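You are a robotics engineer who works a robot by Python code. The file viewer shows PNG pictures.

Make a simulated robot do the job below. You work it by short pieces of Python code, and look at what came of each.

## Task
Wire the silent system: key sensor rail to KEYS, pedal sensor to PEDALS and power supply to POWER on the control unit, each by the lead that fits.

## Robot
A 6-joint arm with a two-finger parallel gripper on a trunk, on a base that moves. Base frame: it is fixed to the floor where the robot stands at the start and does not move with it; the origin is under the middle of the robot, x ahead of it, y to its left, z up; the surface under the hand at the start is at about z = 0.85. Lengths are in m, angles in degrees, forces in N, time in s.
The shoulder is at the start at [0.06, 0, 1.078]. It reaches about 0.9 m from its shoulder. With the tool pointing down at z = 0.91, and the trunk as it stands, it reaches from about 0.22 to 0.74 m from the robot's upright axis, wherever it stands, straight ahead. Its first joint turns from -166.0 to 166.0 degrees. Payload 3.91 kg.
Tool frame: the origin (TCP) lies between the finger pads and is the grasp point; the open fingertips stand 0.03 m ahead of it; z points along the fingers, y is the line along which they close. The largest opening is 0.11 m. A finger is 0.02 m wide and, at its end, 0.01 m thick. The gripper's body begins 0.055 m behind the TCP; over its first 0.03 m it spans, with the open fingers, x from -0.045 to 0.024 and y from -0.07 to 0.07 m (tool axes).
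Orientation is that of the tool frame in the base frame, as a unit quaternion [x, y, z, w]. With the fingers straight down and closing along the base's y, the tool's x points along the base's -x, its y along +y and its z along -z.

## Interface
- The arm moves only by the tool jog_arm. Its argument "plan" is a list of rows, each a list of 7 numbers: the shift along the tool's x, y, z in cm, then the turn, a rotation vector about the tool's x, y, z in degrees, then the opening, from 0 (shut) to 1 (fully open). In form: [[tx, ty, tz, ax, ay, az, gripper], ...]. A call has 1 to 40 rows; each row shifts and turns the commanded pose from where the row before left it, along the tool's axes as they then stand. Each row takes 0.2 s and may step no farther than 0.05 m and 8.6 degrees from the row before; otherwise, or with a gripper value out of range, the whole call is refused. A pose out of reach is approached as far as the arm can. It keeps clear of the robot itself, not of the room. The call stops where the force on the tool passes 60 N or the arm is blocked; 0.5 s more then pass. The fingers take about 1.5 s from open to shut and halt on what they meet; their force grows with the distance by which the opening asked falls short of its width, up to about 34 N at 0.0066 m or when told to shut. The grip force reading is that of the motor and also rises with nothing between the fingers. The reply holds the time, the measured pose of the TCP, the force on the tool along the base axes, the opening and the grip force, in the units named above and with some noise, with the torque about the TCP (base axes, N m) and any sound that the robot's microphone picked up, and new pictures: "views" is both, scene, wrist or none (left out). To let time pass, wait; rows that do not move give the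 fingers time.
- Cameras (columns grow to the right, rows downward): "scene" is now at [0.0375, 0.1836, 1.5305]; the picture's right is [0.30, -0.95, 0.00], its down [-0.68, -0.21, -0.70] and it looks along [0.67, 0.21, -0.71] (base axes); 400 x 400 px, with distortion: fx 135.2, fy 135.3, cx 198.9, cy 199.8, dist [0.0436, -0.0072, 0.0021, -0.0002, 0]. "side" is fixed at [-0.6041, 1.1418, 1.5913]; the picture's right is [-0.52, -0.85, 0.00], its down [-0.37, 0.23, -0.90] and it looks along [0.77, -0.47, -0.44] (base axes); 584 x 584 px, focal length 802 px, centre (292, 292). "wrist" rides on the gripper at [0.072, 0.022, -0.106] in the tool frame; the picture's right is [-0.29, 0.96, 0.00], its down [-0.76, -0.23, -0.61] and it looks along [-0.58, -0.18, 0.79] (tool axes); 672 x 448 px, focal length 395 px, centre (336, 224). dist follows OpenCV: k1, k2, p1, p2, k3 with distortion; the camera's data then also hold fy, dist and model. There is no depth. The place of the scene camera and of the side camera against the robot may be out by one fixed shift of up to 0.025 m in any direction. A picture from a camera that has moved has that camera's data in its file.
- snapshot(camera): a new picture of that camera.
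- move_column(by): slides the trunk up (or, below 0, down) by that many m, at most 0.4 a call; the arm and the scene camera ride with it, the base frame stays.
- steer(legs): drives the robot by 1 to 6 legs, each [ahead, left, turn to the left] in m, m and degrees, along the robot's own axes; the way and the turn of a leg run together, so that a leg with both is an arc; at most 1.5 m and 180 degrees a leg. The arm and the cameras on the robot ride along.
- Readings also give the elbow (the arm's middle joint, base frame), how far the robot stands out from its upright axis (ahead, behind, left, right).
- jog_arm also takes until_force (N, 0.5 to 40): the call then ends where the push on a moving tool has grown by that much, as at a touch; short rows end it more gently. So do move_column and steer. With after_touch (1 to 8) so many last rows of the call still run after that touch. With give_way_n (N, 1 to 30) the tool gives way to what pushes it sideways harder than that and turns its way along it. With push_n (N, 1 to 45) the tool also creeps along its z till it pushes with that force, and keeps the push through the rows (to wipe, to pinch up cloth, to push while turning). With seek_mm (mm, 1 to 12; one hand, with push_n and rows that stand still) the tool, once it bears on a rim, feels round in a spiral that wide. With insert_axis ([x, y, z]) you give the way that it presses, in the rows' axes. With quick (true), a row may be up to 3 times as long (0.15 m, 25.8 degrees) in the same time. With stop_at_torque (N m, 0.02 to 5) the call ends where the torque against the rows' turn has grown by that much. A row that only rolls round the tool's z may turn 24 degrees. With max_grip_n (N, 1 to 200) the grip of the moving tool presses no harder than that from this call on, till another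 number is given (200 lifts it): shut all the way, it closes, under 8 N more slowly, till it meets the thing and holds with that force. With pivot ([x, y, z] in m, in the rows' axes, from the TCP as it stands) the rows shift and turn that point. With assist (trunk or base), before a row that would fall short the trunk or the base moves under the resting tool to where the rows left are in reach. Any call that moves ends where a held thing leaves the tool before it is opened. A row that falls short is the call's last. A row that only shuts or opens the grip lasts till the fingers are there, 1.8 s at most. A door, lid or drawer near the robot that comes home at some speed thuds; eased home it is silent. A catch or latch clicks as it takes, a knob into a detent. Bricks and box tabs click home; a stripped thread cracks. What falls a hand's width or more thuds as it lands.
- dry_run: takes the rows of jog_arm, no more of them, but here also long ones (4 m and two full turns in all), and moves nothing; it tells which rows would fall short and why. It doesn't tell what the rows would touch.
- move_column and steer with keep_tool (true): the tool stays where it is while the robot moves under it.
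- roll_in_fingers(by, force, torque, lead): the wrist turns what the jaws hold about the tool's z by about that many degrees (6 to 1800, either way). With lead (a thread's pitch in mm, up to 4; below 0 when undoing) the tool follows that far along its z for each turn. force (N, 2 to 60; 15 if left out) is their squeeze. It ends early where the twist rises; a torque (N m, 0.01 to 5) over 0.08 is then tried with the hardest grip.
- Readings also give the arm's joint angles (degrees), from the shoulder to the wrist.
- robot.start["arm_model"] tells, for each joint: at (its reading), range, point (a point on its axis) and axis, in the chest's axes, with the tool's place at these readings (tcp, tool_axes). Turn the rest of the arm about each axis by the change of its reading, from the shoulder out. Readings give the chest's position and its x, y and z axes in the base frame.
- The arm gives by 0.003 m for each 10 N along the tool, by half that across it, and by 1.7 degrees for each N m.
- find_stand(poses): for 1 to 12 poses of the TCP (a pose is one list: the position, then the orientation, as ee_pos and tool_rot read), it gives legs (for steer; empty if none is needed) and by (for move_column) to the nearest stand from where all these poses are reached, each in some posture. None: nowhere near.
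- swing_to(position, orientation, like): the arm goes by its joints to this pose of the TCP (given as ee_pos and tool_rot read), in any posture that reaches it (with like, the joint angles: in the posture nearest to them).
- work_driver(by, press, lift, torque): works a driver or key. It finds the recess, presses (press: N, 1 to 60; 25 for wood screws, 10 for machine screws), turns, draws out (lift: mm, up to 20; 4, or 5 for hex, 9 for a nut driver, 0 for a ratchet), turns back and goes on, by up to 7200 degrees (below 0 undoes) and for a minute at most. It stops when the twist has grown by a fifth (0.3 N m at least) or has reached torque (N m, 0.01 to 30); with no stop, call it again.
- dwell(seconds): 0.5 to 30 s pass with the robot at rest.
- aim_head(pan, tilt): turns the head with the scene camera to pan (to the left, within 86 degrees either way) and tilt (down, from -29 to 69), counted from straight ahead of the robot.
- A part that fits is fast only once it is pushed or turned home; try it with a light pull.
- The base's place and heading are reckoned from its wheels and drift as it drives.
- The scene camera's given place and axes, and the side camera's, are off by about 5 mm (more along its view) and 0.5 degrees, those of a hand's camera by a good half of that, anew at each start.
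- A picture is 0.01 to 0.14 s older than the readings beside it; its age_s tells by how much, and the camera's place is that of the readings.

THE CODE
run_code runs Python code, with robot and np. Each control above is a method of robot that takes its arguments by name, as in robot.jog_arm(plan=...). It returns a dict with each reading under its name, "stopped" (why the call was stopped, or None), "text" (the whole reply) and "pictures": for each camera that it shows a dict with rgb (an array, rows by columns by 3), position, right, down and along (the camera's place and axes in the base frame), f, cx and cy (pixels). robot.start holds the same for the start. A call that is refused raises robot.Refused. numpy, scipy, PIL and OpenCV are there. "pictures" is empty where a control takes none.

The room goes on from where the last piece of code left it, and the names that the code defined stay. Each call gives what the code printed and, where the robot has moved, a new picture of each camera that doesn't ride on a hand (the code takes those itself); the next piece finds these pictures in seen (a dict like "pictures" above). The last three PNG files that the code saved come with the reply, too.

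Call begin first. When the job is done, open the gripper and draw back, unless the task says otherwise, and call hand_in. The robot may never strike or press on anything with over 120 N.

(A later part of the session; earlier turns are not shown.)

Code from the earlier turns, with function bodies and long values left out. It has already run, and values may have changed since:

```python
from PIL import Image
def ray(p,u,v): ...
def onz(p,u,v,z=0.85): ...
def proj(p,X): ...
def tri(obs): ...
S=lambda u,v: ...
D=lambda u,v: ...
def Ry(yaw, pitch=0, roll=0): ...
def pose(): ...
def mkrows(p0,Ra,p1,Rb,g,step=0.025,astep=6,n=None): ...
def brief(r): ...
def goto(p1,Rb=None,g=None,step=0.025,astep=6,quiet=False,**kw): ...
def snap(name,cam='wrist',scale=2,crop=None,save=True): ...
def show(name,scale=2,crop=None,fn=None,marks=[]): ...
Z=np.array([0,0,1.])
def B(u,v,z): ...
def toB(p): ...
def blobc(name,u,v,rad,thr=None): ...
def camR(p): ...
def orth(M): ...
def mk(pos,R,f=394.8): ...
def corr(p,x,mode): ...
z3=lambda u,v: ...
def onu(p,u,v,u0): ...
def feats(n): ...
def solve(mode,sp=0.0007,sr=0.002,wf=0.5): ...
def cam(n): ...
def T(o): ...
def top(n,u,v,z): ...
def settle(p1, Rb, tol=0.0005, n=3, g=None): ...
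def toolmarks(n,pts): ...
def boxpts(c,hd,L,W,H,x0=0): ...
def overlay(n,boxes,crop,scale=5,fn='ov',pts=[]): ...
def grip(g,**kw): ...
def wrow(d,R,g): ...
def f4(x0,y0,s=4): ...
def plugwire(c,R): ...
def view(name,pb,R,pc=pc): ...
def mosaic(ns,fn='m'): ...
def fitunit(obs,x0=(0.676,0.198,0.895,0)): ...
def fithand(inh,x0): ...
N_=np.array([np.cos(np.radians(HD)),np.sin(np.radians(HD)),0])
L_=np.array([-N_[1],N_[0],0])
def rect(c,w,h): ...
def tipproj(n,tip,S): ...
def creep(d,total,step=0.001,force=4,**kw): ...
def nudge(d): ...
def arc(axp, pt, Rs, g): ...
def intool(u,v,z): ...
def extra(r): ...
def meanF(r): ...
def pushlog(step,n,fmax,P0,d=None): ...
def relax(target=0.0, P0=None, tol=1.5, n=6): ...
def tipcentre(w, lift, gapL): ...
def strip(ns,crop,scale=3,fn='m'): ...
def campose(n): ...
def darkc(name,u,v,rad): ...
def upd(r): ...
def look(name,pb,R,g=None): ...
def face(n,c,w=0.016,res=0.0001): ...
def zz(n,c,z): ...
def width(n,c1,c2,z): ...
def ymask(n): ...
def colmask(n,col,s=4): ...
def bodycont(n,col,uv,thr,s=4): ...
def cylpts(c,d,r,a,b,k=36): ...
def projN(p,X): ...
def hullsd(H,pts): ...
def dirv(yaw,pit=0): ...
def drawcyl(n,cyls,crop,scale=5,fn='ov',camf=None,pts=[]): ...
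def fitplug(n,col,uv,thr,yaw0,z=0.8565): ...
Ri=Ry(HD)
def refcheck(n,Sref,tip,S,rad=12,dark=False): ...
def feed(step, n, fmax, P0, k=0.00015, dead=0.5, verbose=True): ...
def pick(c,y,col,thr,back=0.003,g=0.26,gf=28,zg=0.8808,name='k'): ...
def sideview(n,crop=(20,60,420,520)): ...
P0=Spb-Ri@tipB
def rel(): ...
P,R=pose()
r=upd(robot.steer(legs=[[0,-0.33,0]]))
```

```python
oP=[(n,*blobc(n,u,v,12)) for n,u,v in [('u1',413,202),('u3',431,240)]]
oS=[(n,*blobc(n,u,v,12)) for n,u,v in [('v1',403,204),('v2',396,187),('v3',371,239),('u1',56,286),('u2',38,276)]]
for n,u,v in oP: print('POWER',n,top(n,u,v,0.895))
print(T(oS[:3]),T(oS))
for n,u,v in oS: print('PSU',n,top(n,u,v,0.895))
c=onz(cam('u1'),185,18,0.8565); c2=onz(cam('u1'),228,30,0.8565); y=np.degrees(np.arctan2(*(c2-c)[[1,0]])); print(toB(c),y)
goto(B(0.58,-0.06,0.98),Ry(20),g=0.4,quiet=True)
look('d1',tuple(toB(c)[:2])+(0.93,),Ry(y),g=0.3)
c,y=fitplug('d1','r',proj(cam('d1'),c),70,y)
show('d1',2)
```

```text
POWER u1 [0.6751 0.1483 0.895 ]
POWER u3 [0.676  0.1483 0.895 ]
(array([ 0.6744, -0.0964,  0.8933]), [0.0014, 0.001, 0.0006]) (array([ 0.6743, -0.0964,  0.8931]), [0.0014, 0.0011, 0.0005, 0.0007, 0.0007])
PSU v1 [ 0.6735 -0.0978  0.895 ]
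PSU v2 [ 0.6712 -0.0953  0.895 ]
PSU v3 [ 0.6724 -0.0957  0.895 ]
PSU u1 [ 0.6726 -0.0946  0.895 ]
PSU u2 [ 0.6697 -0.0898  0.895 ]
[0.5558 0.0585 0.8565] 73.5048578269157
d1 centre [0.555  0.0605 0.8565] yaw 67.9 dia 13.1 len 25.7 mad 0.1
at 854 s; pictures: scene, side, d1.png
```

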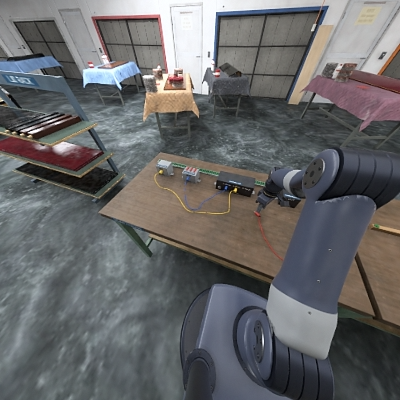

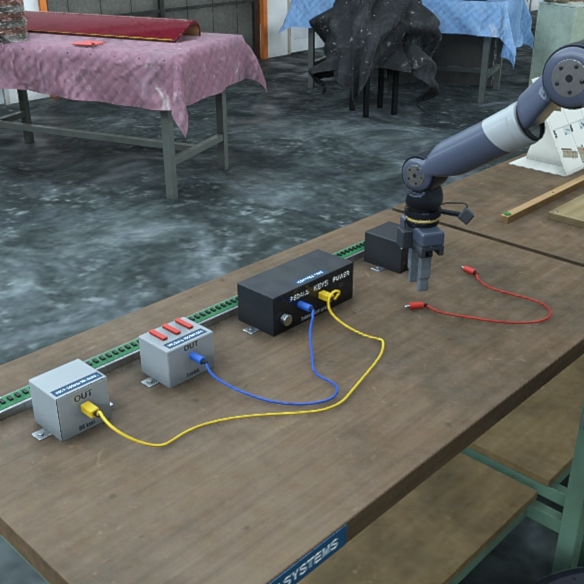

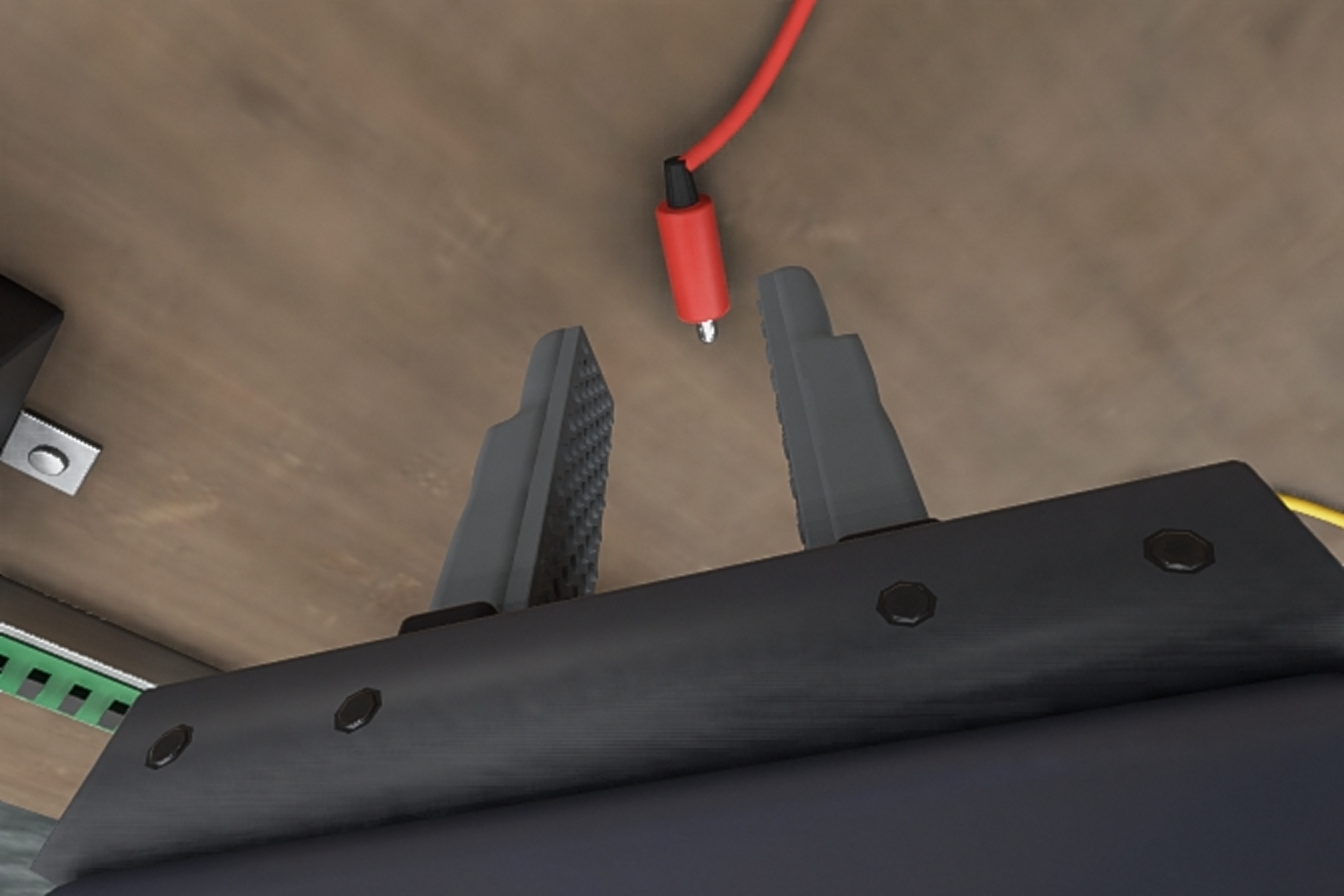

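```python
def pick2(c,y,col,thr,back=0.003,g=0.24,gf=28,name='k'):
    d=dirv(y); Rg=Ry(y); Pg=c-back*d; Pg[2]=0.898
    goto(Pg,Rg,g=g,step=0.01,astep=4,quiet=True); upd(robot.dwell(seconds=0.6))
    snap(name+'a',save=False); c4,y4=fitplug(name+'a',col,proj(cam(name+'a'),c),thr,y)
    if np.linalg.norm(c4-c)>0.004: print('moved?'); return None
    Pg=c4-back*d; Pg[2]=0.8845
    goto(Pg,Rg,step=0.004,until_force=4,quiet=True)
    creep(-Z,0.008,step=0.0007,force=2); zt=pose()[0][2]
    nudge(Z*0.001); r=upd(robot.dwell(seconds=0.6)); brief(r)
    snap(name+'b',save=False); c5,y5=fitplug(name+'b',col,proj(cam(name+'b'),c4),thr,y)
    Pt,Rt=campose(name+'b'); it=Rt.T@(c5-Pt); print('in tool',it)
    grip(0.0,max_grip_n=gf); r=upd(robot.dwell(seconds=0.5)); z0=pose()[0][2]
    snap(name+'c',save=False)
    P,R=pose(); goto(P+Z*0.03,Rg,step=0.006,quiet=True); r=upd(robot.dwell(seconds=0.6)); brief(r); snap(name+'d',save=False)
    strip([name+'b',name+'c',name+'d'],(280,100,420,290),3)
    return it,z0,zt
out=pick2(c,y,'r',60,name='d2'); print(out)
```

```text
d2a centre [0.5543 0.0622 0.8565] yaw 68.2 dia 13.0 len 26.3 mad 0.16
stopped: stopped in row 8: the force on the tool changed by as much a
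t 860.6 p [0.5147 0.2062 0.8799] yaw/roll/pitch [67.6  0.   0.2] F [-0.6, 0.8, -0.5] T [0.0, 0.0, 0.02] w 0.0261 gf 0.1 stop None
   > mean force: [-0.21, -0.28, -0.09]
t 861.9 p [0.5145 0.2056 0.8801] yaw/roll/pitch [67.6  0.   0.2] F [0.0, 0.4, 0.4] T [0.02, 0.01, -0.03] w 0.0261 gf 0.0 stop None
   > mean force: [-0.02, 0.15, 0.36]
d2b centre [0.5538 0.0599 0.8565] yaw 68.4 dia 12.8 len 26.2 mad 0.18
in tool [-0.0024 -0.0014  0.0233]
t 863.3 p [0.515  0.2041 0.8801] yaw/roll/pitch [67.6 -0.1  0.2] F [-0.2, -1.1, 0.5] T [-0.01, 0.0, 0.01] w 0.0124 gf 24.5 stop None
   > mean force: [0.15, -0.15, 0.03]
   > joints allow a turn about the tool's z of: [220.0, -120.0]
t 866.0 p [0.5152 0.2052 0.9112] yaw/roll/pitch [67.7 -0.1  0.3] F [0.8, 0.3, -1.2] T [0.03, -0.01, -0.02] w 0.0124 gf 24.5 stop None
   > mean force: [-0.06, -0.28, 0.04]
(array([-0.0024, -0.0014,  0.0233]), np.float64(0.8801), np.float64(0.8799))
at 866 s; pictures: scene, side, m.png
```

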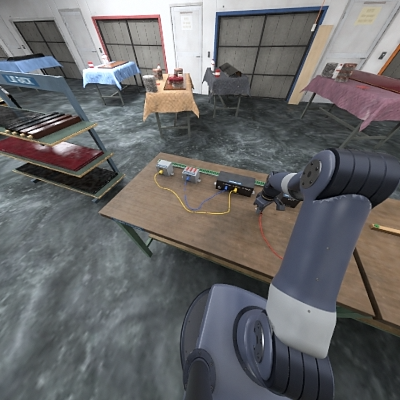

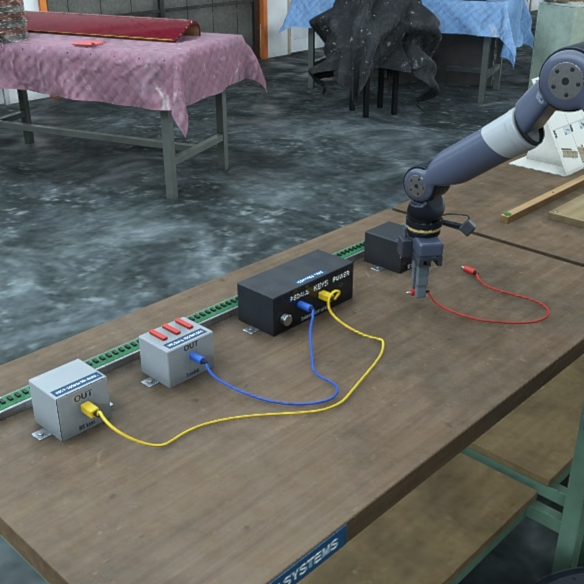

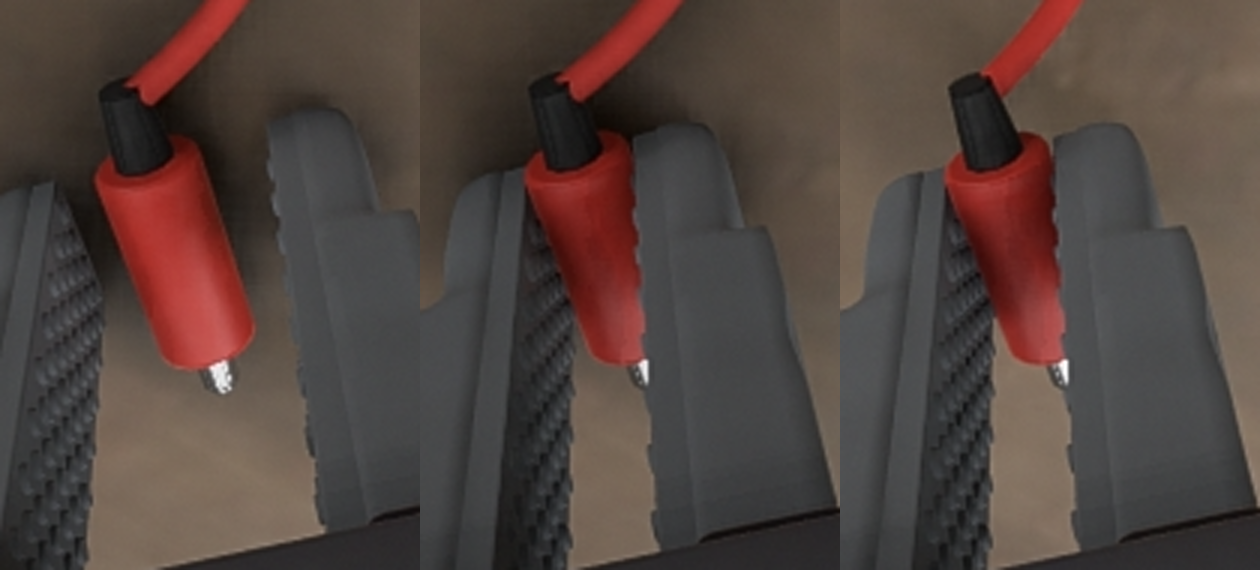

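```python
Spow=B(0.6757,0.1483,0.895); tipR=np.array([-0.0022-0.0235,0,0.0237]); P0=Spow-Ri@tipR
goto(B(0.60,0.11,0.93),Ry(30),step=0.008,astep=4,quiet=True)
goto(P0-0.02*N_+0.003*Z,Ri,step=0.006,astep=4,quiet=True)
Pp=P0-0.005*N_
goto(Pp,Ri,step=0.004,until_force=4,quiet=True); settle(Pp,Ri)
snap('e1',save=False); tipproj('e1',tipR,Spow)
def showal(n,S,xb,zb,pin=0.0095,rp=0.00275,rh=0.0031,fn='ov'):
    Pt,Rt=campose(n); dd=-Rt[:,0]; cb=Pt+Rt@np.array([xb,0,zb])
    a=drawcyl(n,[cylpts(cb,dd,0.0068,-0.014,0.014),cylpts(cb,dd,rp,0.014,0.014+pin),cylpts(S,N_,rh,0,0.0001)],(310,180,400,280),7,fn=None)
    b=drawcyl(n,[],(310,180,400,280),7,fn=None)
    Image.fromarray(np.hstack([a,np.clip(b*1.6,0,255).astype(np.uint8)])).save(fn+'.png')
showal('e1',Spow,-0.0022,0.0237); show('e1',2)
```

```text
at [0.6444 0.1479 0.9185] err mm [-0.6 -0.7 -0.2] ang [0.   0.   0.06] F [-0.7, -0.2, 0.0] w 0.0124
tip rel socket (along,left,up) mm: cam-based [-4.5 -0.2  0.7]  ee-based [-5.6 -0.7 -0.2]
at 876 s; pictures: scene, side, ov.png, e1.png
```

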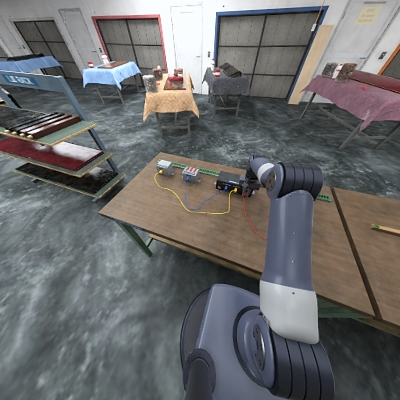

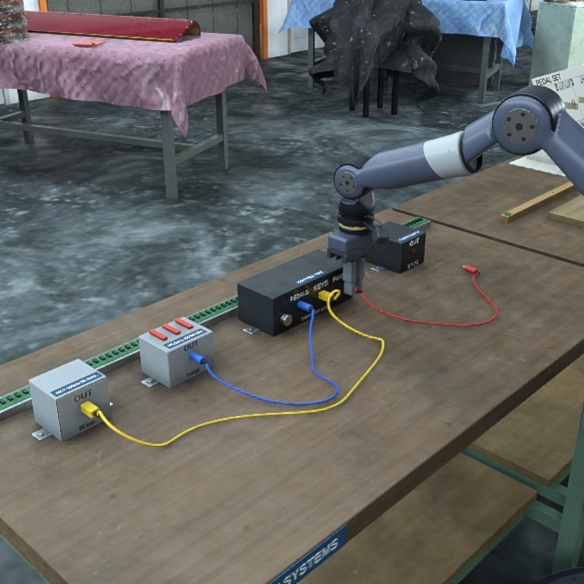

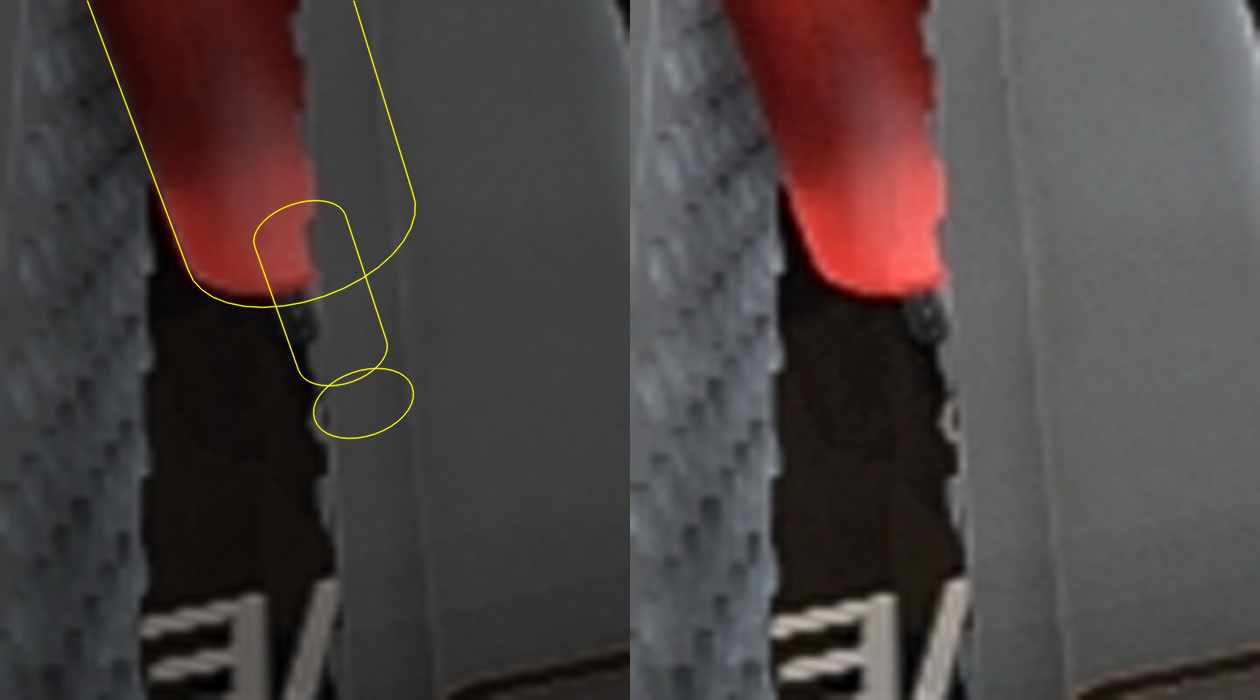

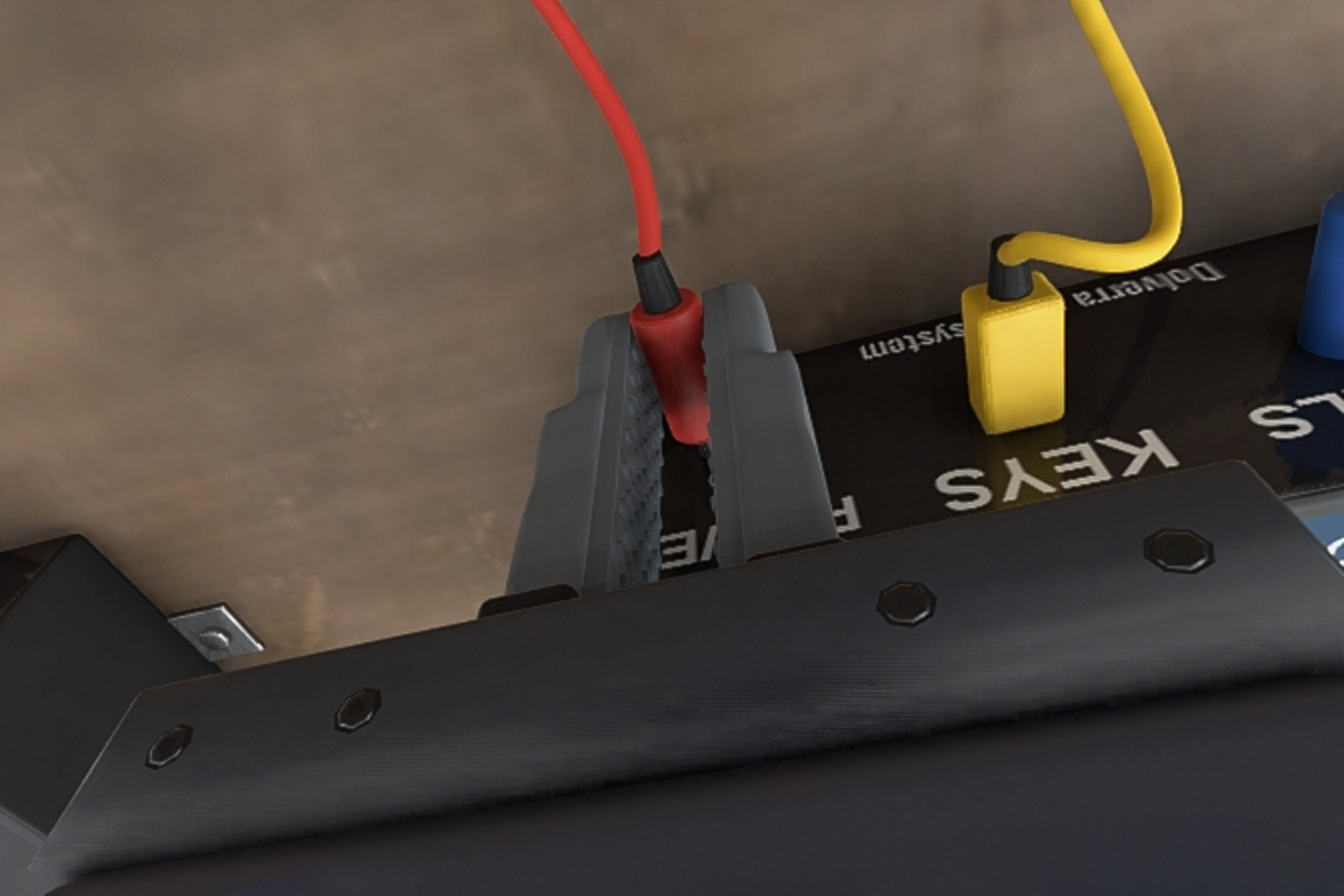

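```python
nudge(Z*0.0006+L_*0.0003); rel()
r=creep(N_,0.011,step=0.001,force=3); rel()
snap('e2',save=False); tipproj('e2',tipR,Spow); showal('e2',Spow,-0.0022,0.0237)
```

```text
pos mm [-5.2  1.4  1.9] F [-0.  -0.6 -0.3] w 0.0124
stopped: stopped in row 11: the force on the tool changed by as much 
t 880.0 p [0.5887 0.3186 0.9191] yaw/roll/pitch [14.7 -0.   0.2] F [0.2, 0.3, -0.7] T [0.01, 0.02, 0.02] w 0.0124 gf 24.6 stop None
   > mean force: [0.7, 0.87, -0.51]
pos mm [2.4 1.2 0.6] F [-0.2  1.4 -2.2] w 0.0124
tip rel socket (along,left,up) mm: cam-based [3.  1.5 1.1]  ee-based [2.4 1.1 0.6]
at 881 s; pictures: scene, side, ov.png
```

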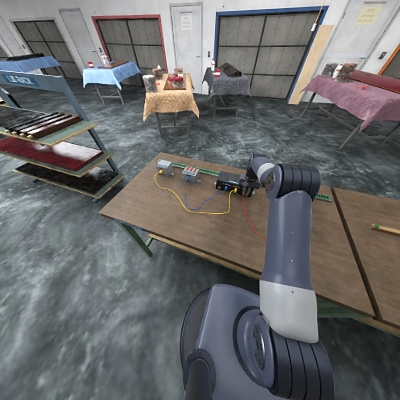

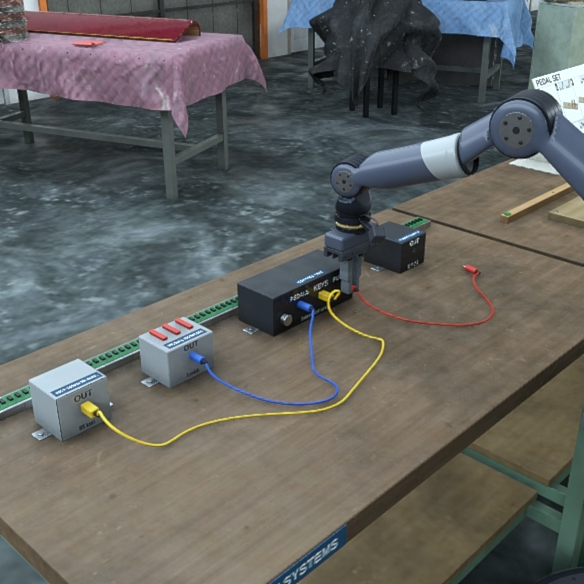

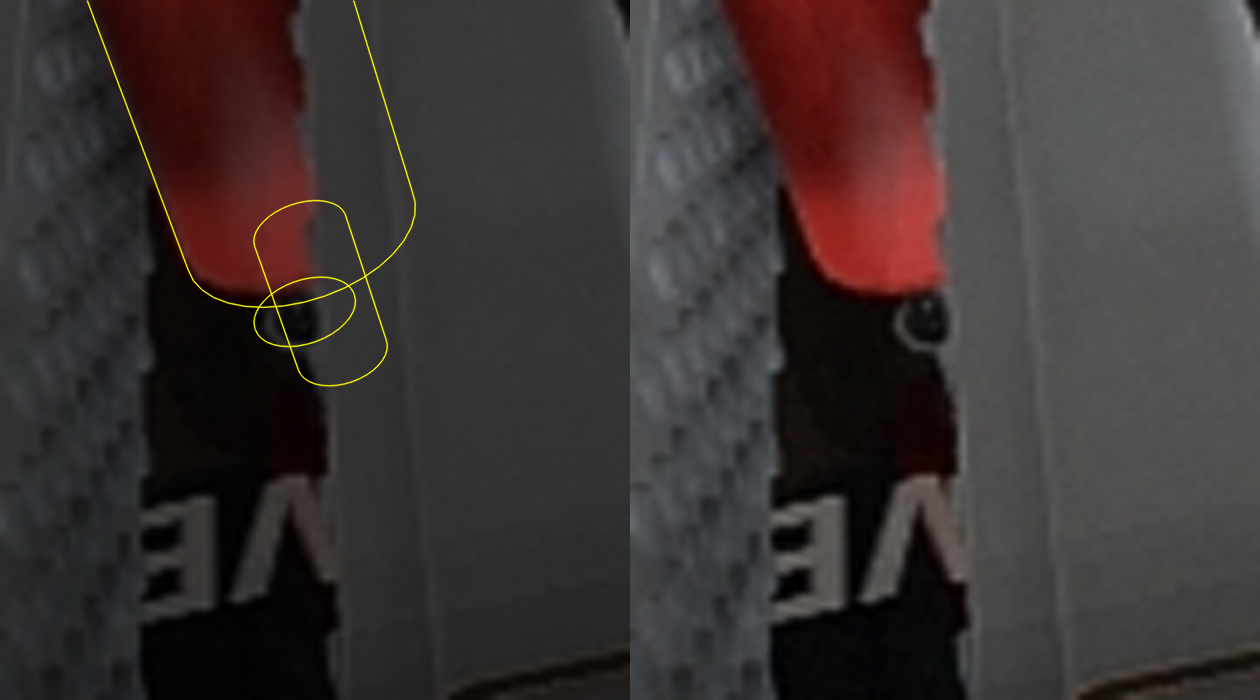

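```python
feed(0.001,18,17,P0)
snap('e3',save=False); strip(['e2','e3'],(260,110,460,300),4)
```

```text
pos mm [2.8 1.2 0.6] F [-3.8  1.3 -0.5] T [0.02, 0.1, 0.06] w 0.0124
pos mm [3.1 1.2 0.6] F [-4.1  1.5  0. ] T [0.01, 0.11, 0.01] w 0.0124
pos mm [ 4.7  1.9 -0. ] F [-5.3  0.6  0.2] T [0.02, 0.12, 0.02] w 0.0124
pos mm [ 5.1  1.9 -0. ] F [-6.6  0.4  0.7] T [-0.02, 0.14, -0.01] w 0.0124
pos mm [ 6.   2.  -0.2] F [-8.2 -0.3  0.7] T [-0.02, 0.16, 0.02] w 0.0124
pos mm [ 6.4  1.9 -0.1] F [-9.3  1.2  1.1] T [-0.03, 0.23, 0.03] w 0.0124
pos mm [7.5 1.1 1.4] F [-11.1   1.1   0.6] T [-0.03, 0.26, -0.01] w 0.0124
pos mm [9.2 1.  0.8] F [-8.9  0.4  0.2] T [-0.06, 0.17, -0.04] w 0.0124
   !! 891.1 heard: snap
   > heard: snap
pos mm [9.2 0.8 0.3] F [-9.1 -0.4 -0. ] T [-0.02, 0.25, -0.02] w 0.0124
pos mm [10.2  1.   0.5] F [-9.2 -1.   0.5] T [-0.05, 0.22, 0.02] w 0.0124
pos mm [10.3  0.9  0.5] F [-11.2  -1.1   0.8] T [-0.11, 0.23, 0.0] w 0.0124
pos mm [10.4  0.9  0.6] F [-14.2   0.2   1.4] T [-0.02, 0.27, 0.05] w 0.0124
pos mm [10.4  0.9  0.6] F [-14.9   0.2   1. ] T [-0.1, 0.27, 0.0] w 0.0124
pos mm [10.6  0.9  0.7] F [-17.5   1.2  -0. ] T [-0.07, 0.34, 0.01] w 0.0124
at 897 s; pictures: scene, side, m.png
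```

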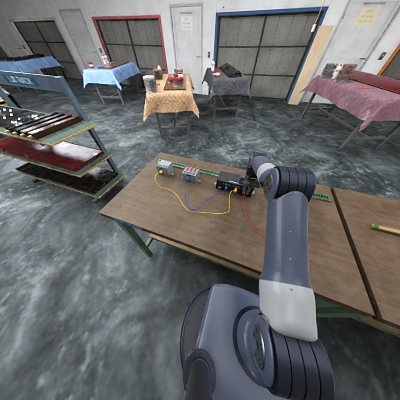

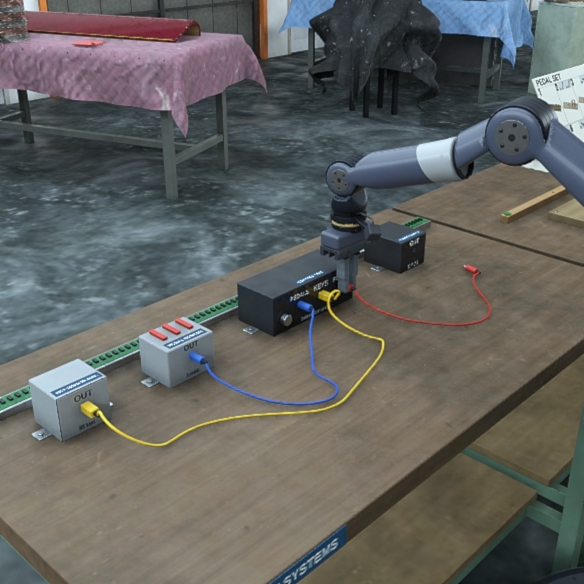

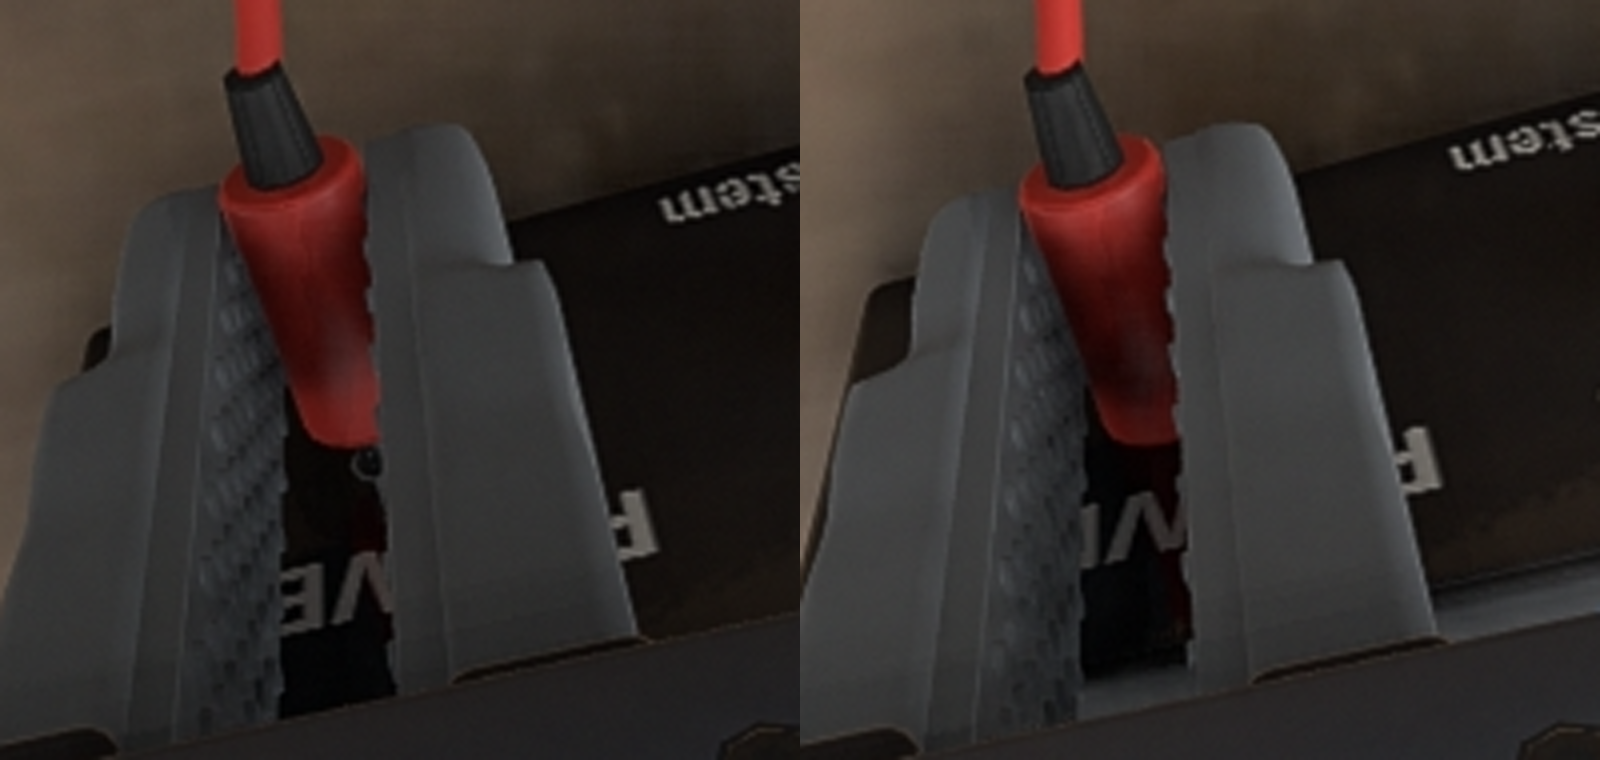

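```python
relax(0,P0); relax(2.5,P0,tol=1.0); relax(-13,P0,tol=2); relax(-1,P0,tol=1.2)
grip(0.24)
P,R=pose(); goto(P+Z*0.07-N_*0.004,Ri,step=0.008,until_force=5,quiet=True)
goto(B(0.59,-0.05,0.99),Ry(10),g=0.3,quiet=True)
look('f1',(0.565,-0.165,0.94),Ry(0),g=0.3)
show('f1',2)
```

```text
axial F -0.4 pos [10.2  0.9  0.4]
axial F 2.5 pos [10.1  0.9  0.3]
axial F -12.3 pos [10.4  0.9  0.6]
axial F -1.2 pos [10.2  0.9  0.4]
t 909.0 p [0.5962 0.3204 0.9204] yaw/roll/pitch [14.7  0.  -0.1] F [1.0, 0.8, 1.1] T [-0.03, 0.01, 0.04] w 0.0262 gf 0.1 stop None
   > mean force: [-0.38, 0.15, -0.42]
   > joints allow a turn about the tool's z of: [160.0, -180.0]
at 918 s; pictures: scene, side, f1.png
```

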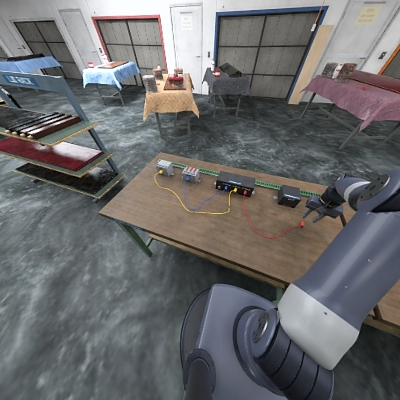

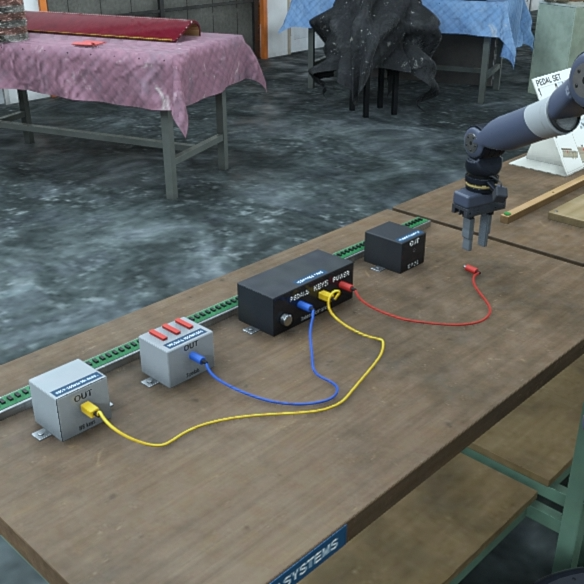

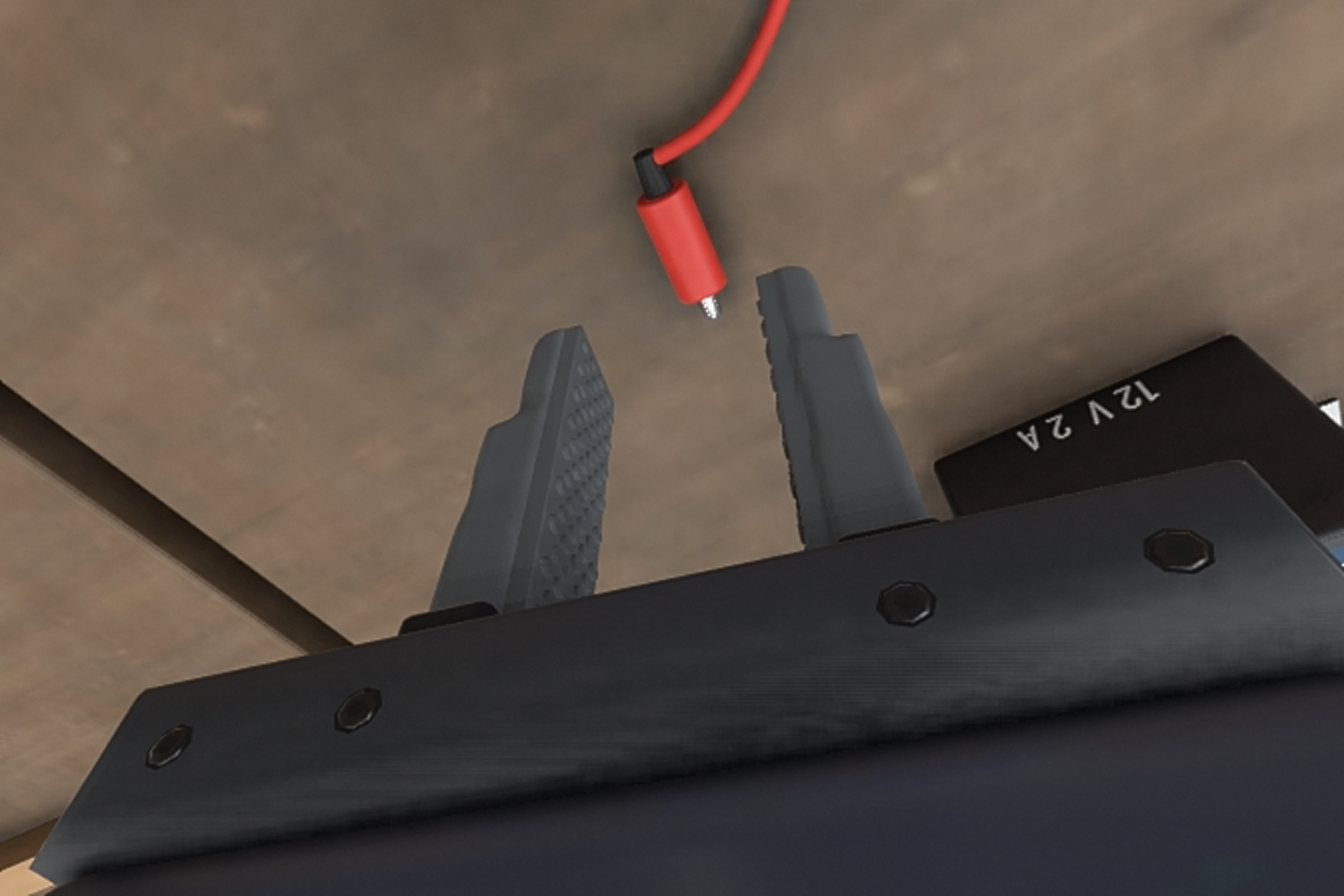

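```python
c,y=fitplug('f1','r',(341,122),70,8)
out=pick2(c,y,'r',60,name='f2'); print(out)
```

```text
f1 centre [ 0.5677 -0.1676  0.8565] yaw 6.2 dia 13.3 len 26.3 mad 0.08
f2a centre [ 0.5657 -0.1665  0.8565] yaw 6.1 dia 12.9 len 26.4 mad 0.15
stopped: stopped in row 10: the force on the tool changed by as much 
t 923.9 p [ 0.5869 -0.01    0.8804] yaw/roll/pitch [6.4 0.2 0. ] F [0.4, 0.3, -0.7] T [0.01, 0.02, 0.01] w 0.0264 gf 0.1 stop None
   > mean force: [0.16, 0.04, -0.16]
t 925.0 p [ 0.5868 -0.01    0.8804] yaw/roll/pitch [6.4 0.2 0. ] F [0.2, -0.6, 0.2] T [0.02, 0.0, 0.01] w 0.0264 gf 0.1 stop None
   > mean force: [-0.04, 0.34, 0.06]
f2b centre [ 0.568  -0.1686  0.8565] yaw 5.5 dia 12.7 len 26.6 mad 0.46
in tool [-0.0059  0.      0.0252]
t 926.4 p [ 0.5863 -0.0094  0.8817] yaw/roll/pitch [ 6.3 -0.2 -0. ] F [0.0, 0.3, 1.5] T [-0.02, 0.0, 0.03] w 0.0122 gf 24.9 stop None
   > mean force: [0.05, 0.03, 0.06]
   > joints allow a turn about the tool's z of: [180.0, -160.0]
t 929.1 p [ 0.5852 -0.0099  0.9109] yaw/roll/pitch [6.1 0.2 0. ] F [0.3, 0.1, -0.7] T [0.0, 0.0, 0.01] w 0.0122 gf 24.9 stop None
   > mean force: [-0.11, 0.02, -0.05]
(array([-0.0059,  0.    ,  0.0252]), np.float64(0.8817), np.float64(0.8804))
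at 929 s; pictures: scene, side, m.png
```

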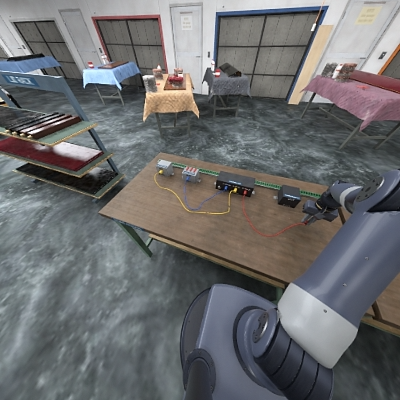

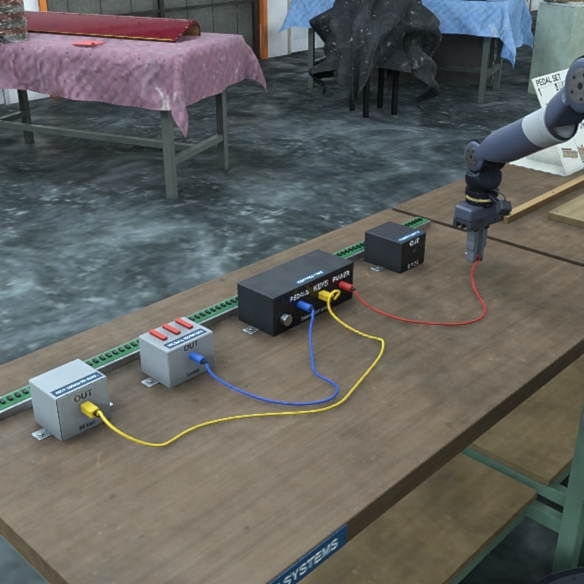

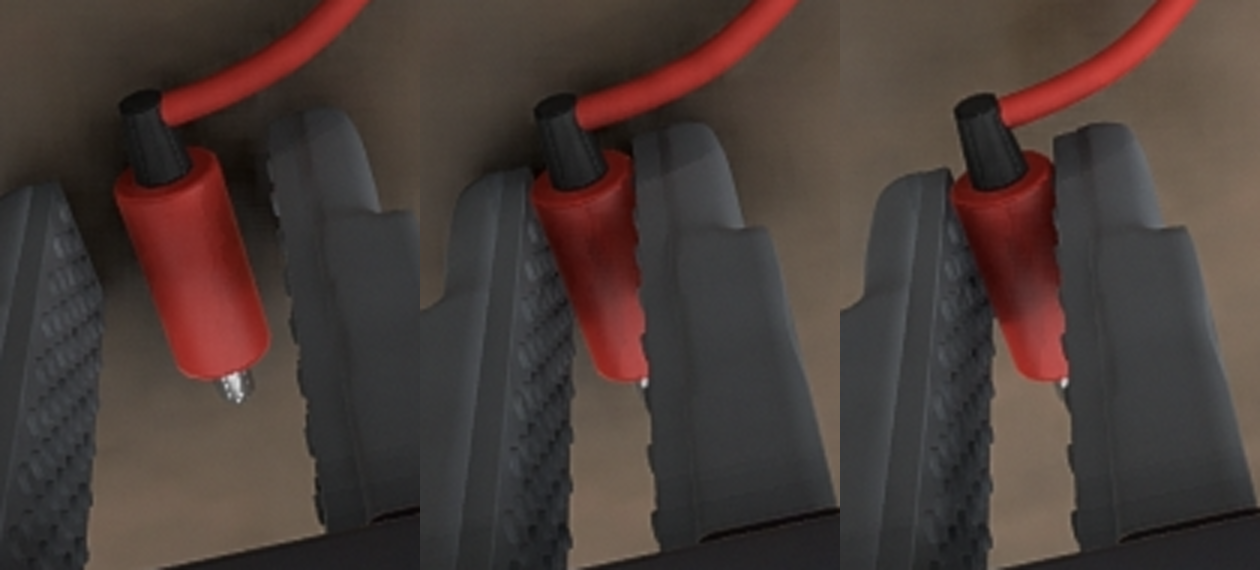

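```python
Sps=B(0.6732,-0.0962,0.8948); xb,zb=-0.0055,0.0246; tipR=np.array([xb-0.0235,0,zb]); P0=Sps-Ri@tipR
goto(B(0.60,-0.12,0.925),Ry(12),step=0.008,astep=4,quiet=True)
goto(P0-0.012*N_+0.016*L_,Ri,step=0.006,astep=4,quiet=True); upd(robot.dwell(seconds=0.6)); snap('h0',save=False); showal('h0',Sps,xb,zb,fn='ov0')
Pp=P0-0.005*N_
goto(Pp,Ri,step=0.004,until_force=4,quiet=True); settle(Pp,Ri)
snap('h1',save=False); tipproj('h1',tipR,Sps); showal('h1',Sps,xb,zb)
```

```text
at [ 0.6397 -0.0961  0.9192] err mm [ 0.5 -0.2 -0.2] ang [-0.19  0.55 -0.41] F [0.1, 0.9, 0.3] w 0.0122
tip rel socket (along,left,up) mm: cam-based [-5.5 -0.2 -0.6]  ee-based [-4.8 -0.5 -0.5]
at 939 s; pictures: scene, side, ov0.png, ov.png
```

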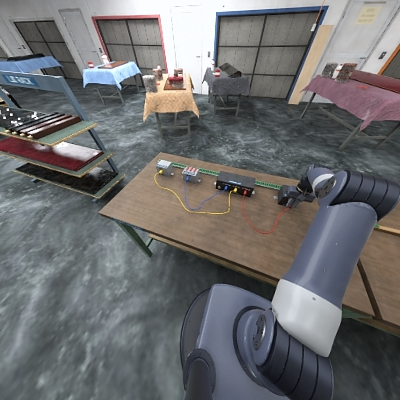

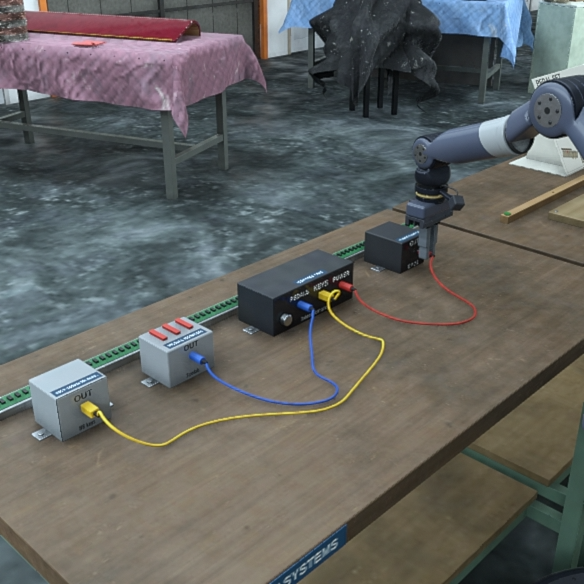

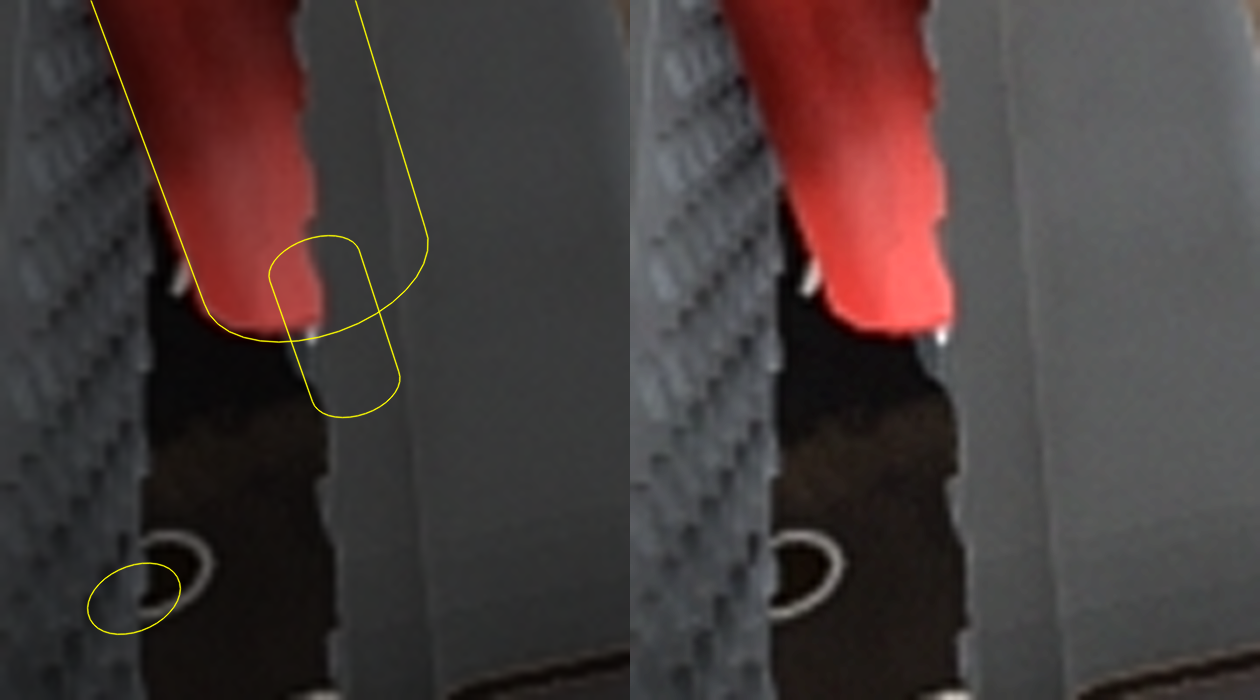

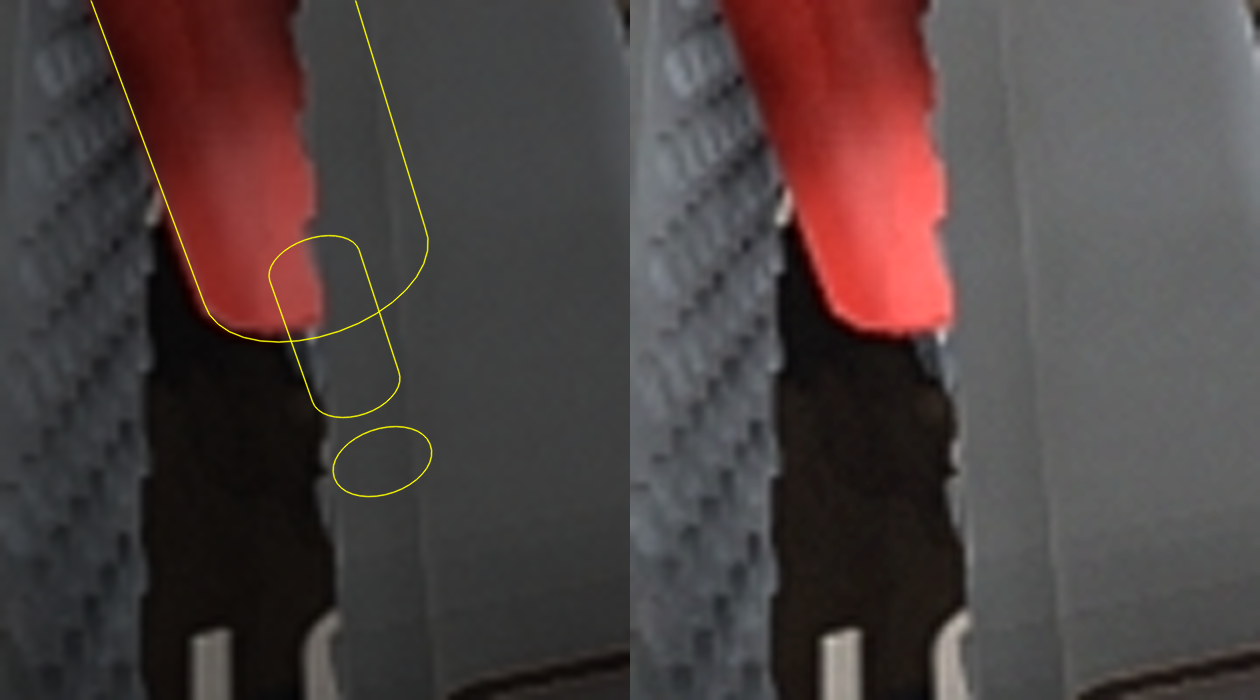

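```python
print(top('h0',310+161/7,180+574/7,0.8948))
nudge(Z*0.0003+L_*0.0008); rel()
r=creep(N_,0.009,step=0.001,force=3); rel()
snap('h2',save=False); tipproj('h2',tipR,Sps); showal('h2',Sps,xb,zb)
```

```text
[ 0.6718 -0.0939  0.8948]
pos mm [-5.3  1.2 -0.9] F [ 0.  -0.1 -0. ] w 0.0122
stopped: stopped in row 8: the force on the tool changed by as much a
t 942.7 p [0.6474 0.0812 0.9195] yaw/roll/pitch [14.8 -0.  -0.7] F [-0.2, 1.4, -1.4] T [0.01, 0.06, 0.02] w 0.0122 gf 24.3 stop None
   > mean force: [-0.09, 0.98, -0.93]
pos mm [1.3 1.2 0.1] F [ 0.1  1.  -0.8] w 0.0122
tip rel socket (along,left,up) mm: cam-based [ 0.9  1.1 -0.5]  ee-based [ 1.   1.1 -0.3]
at 943 s; pictures: scene, side, ov.png
```

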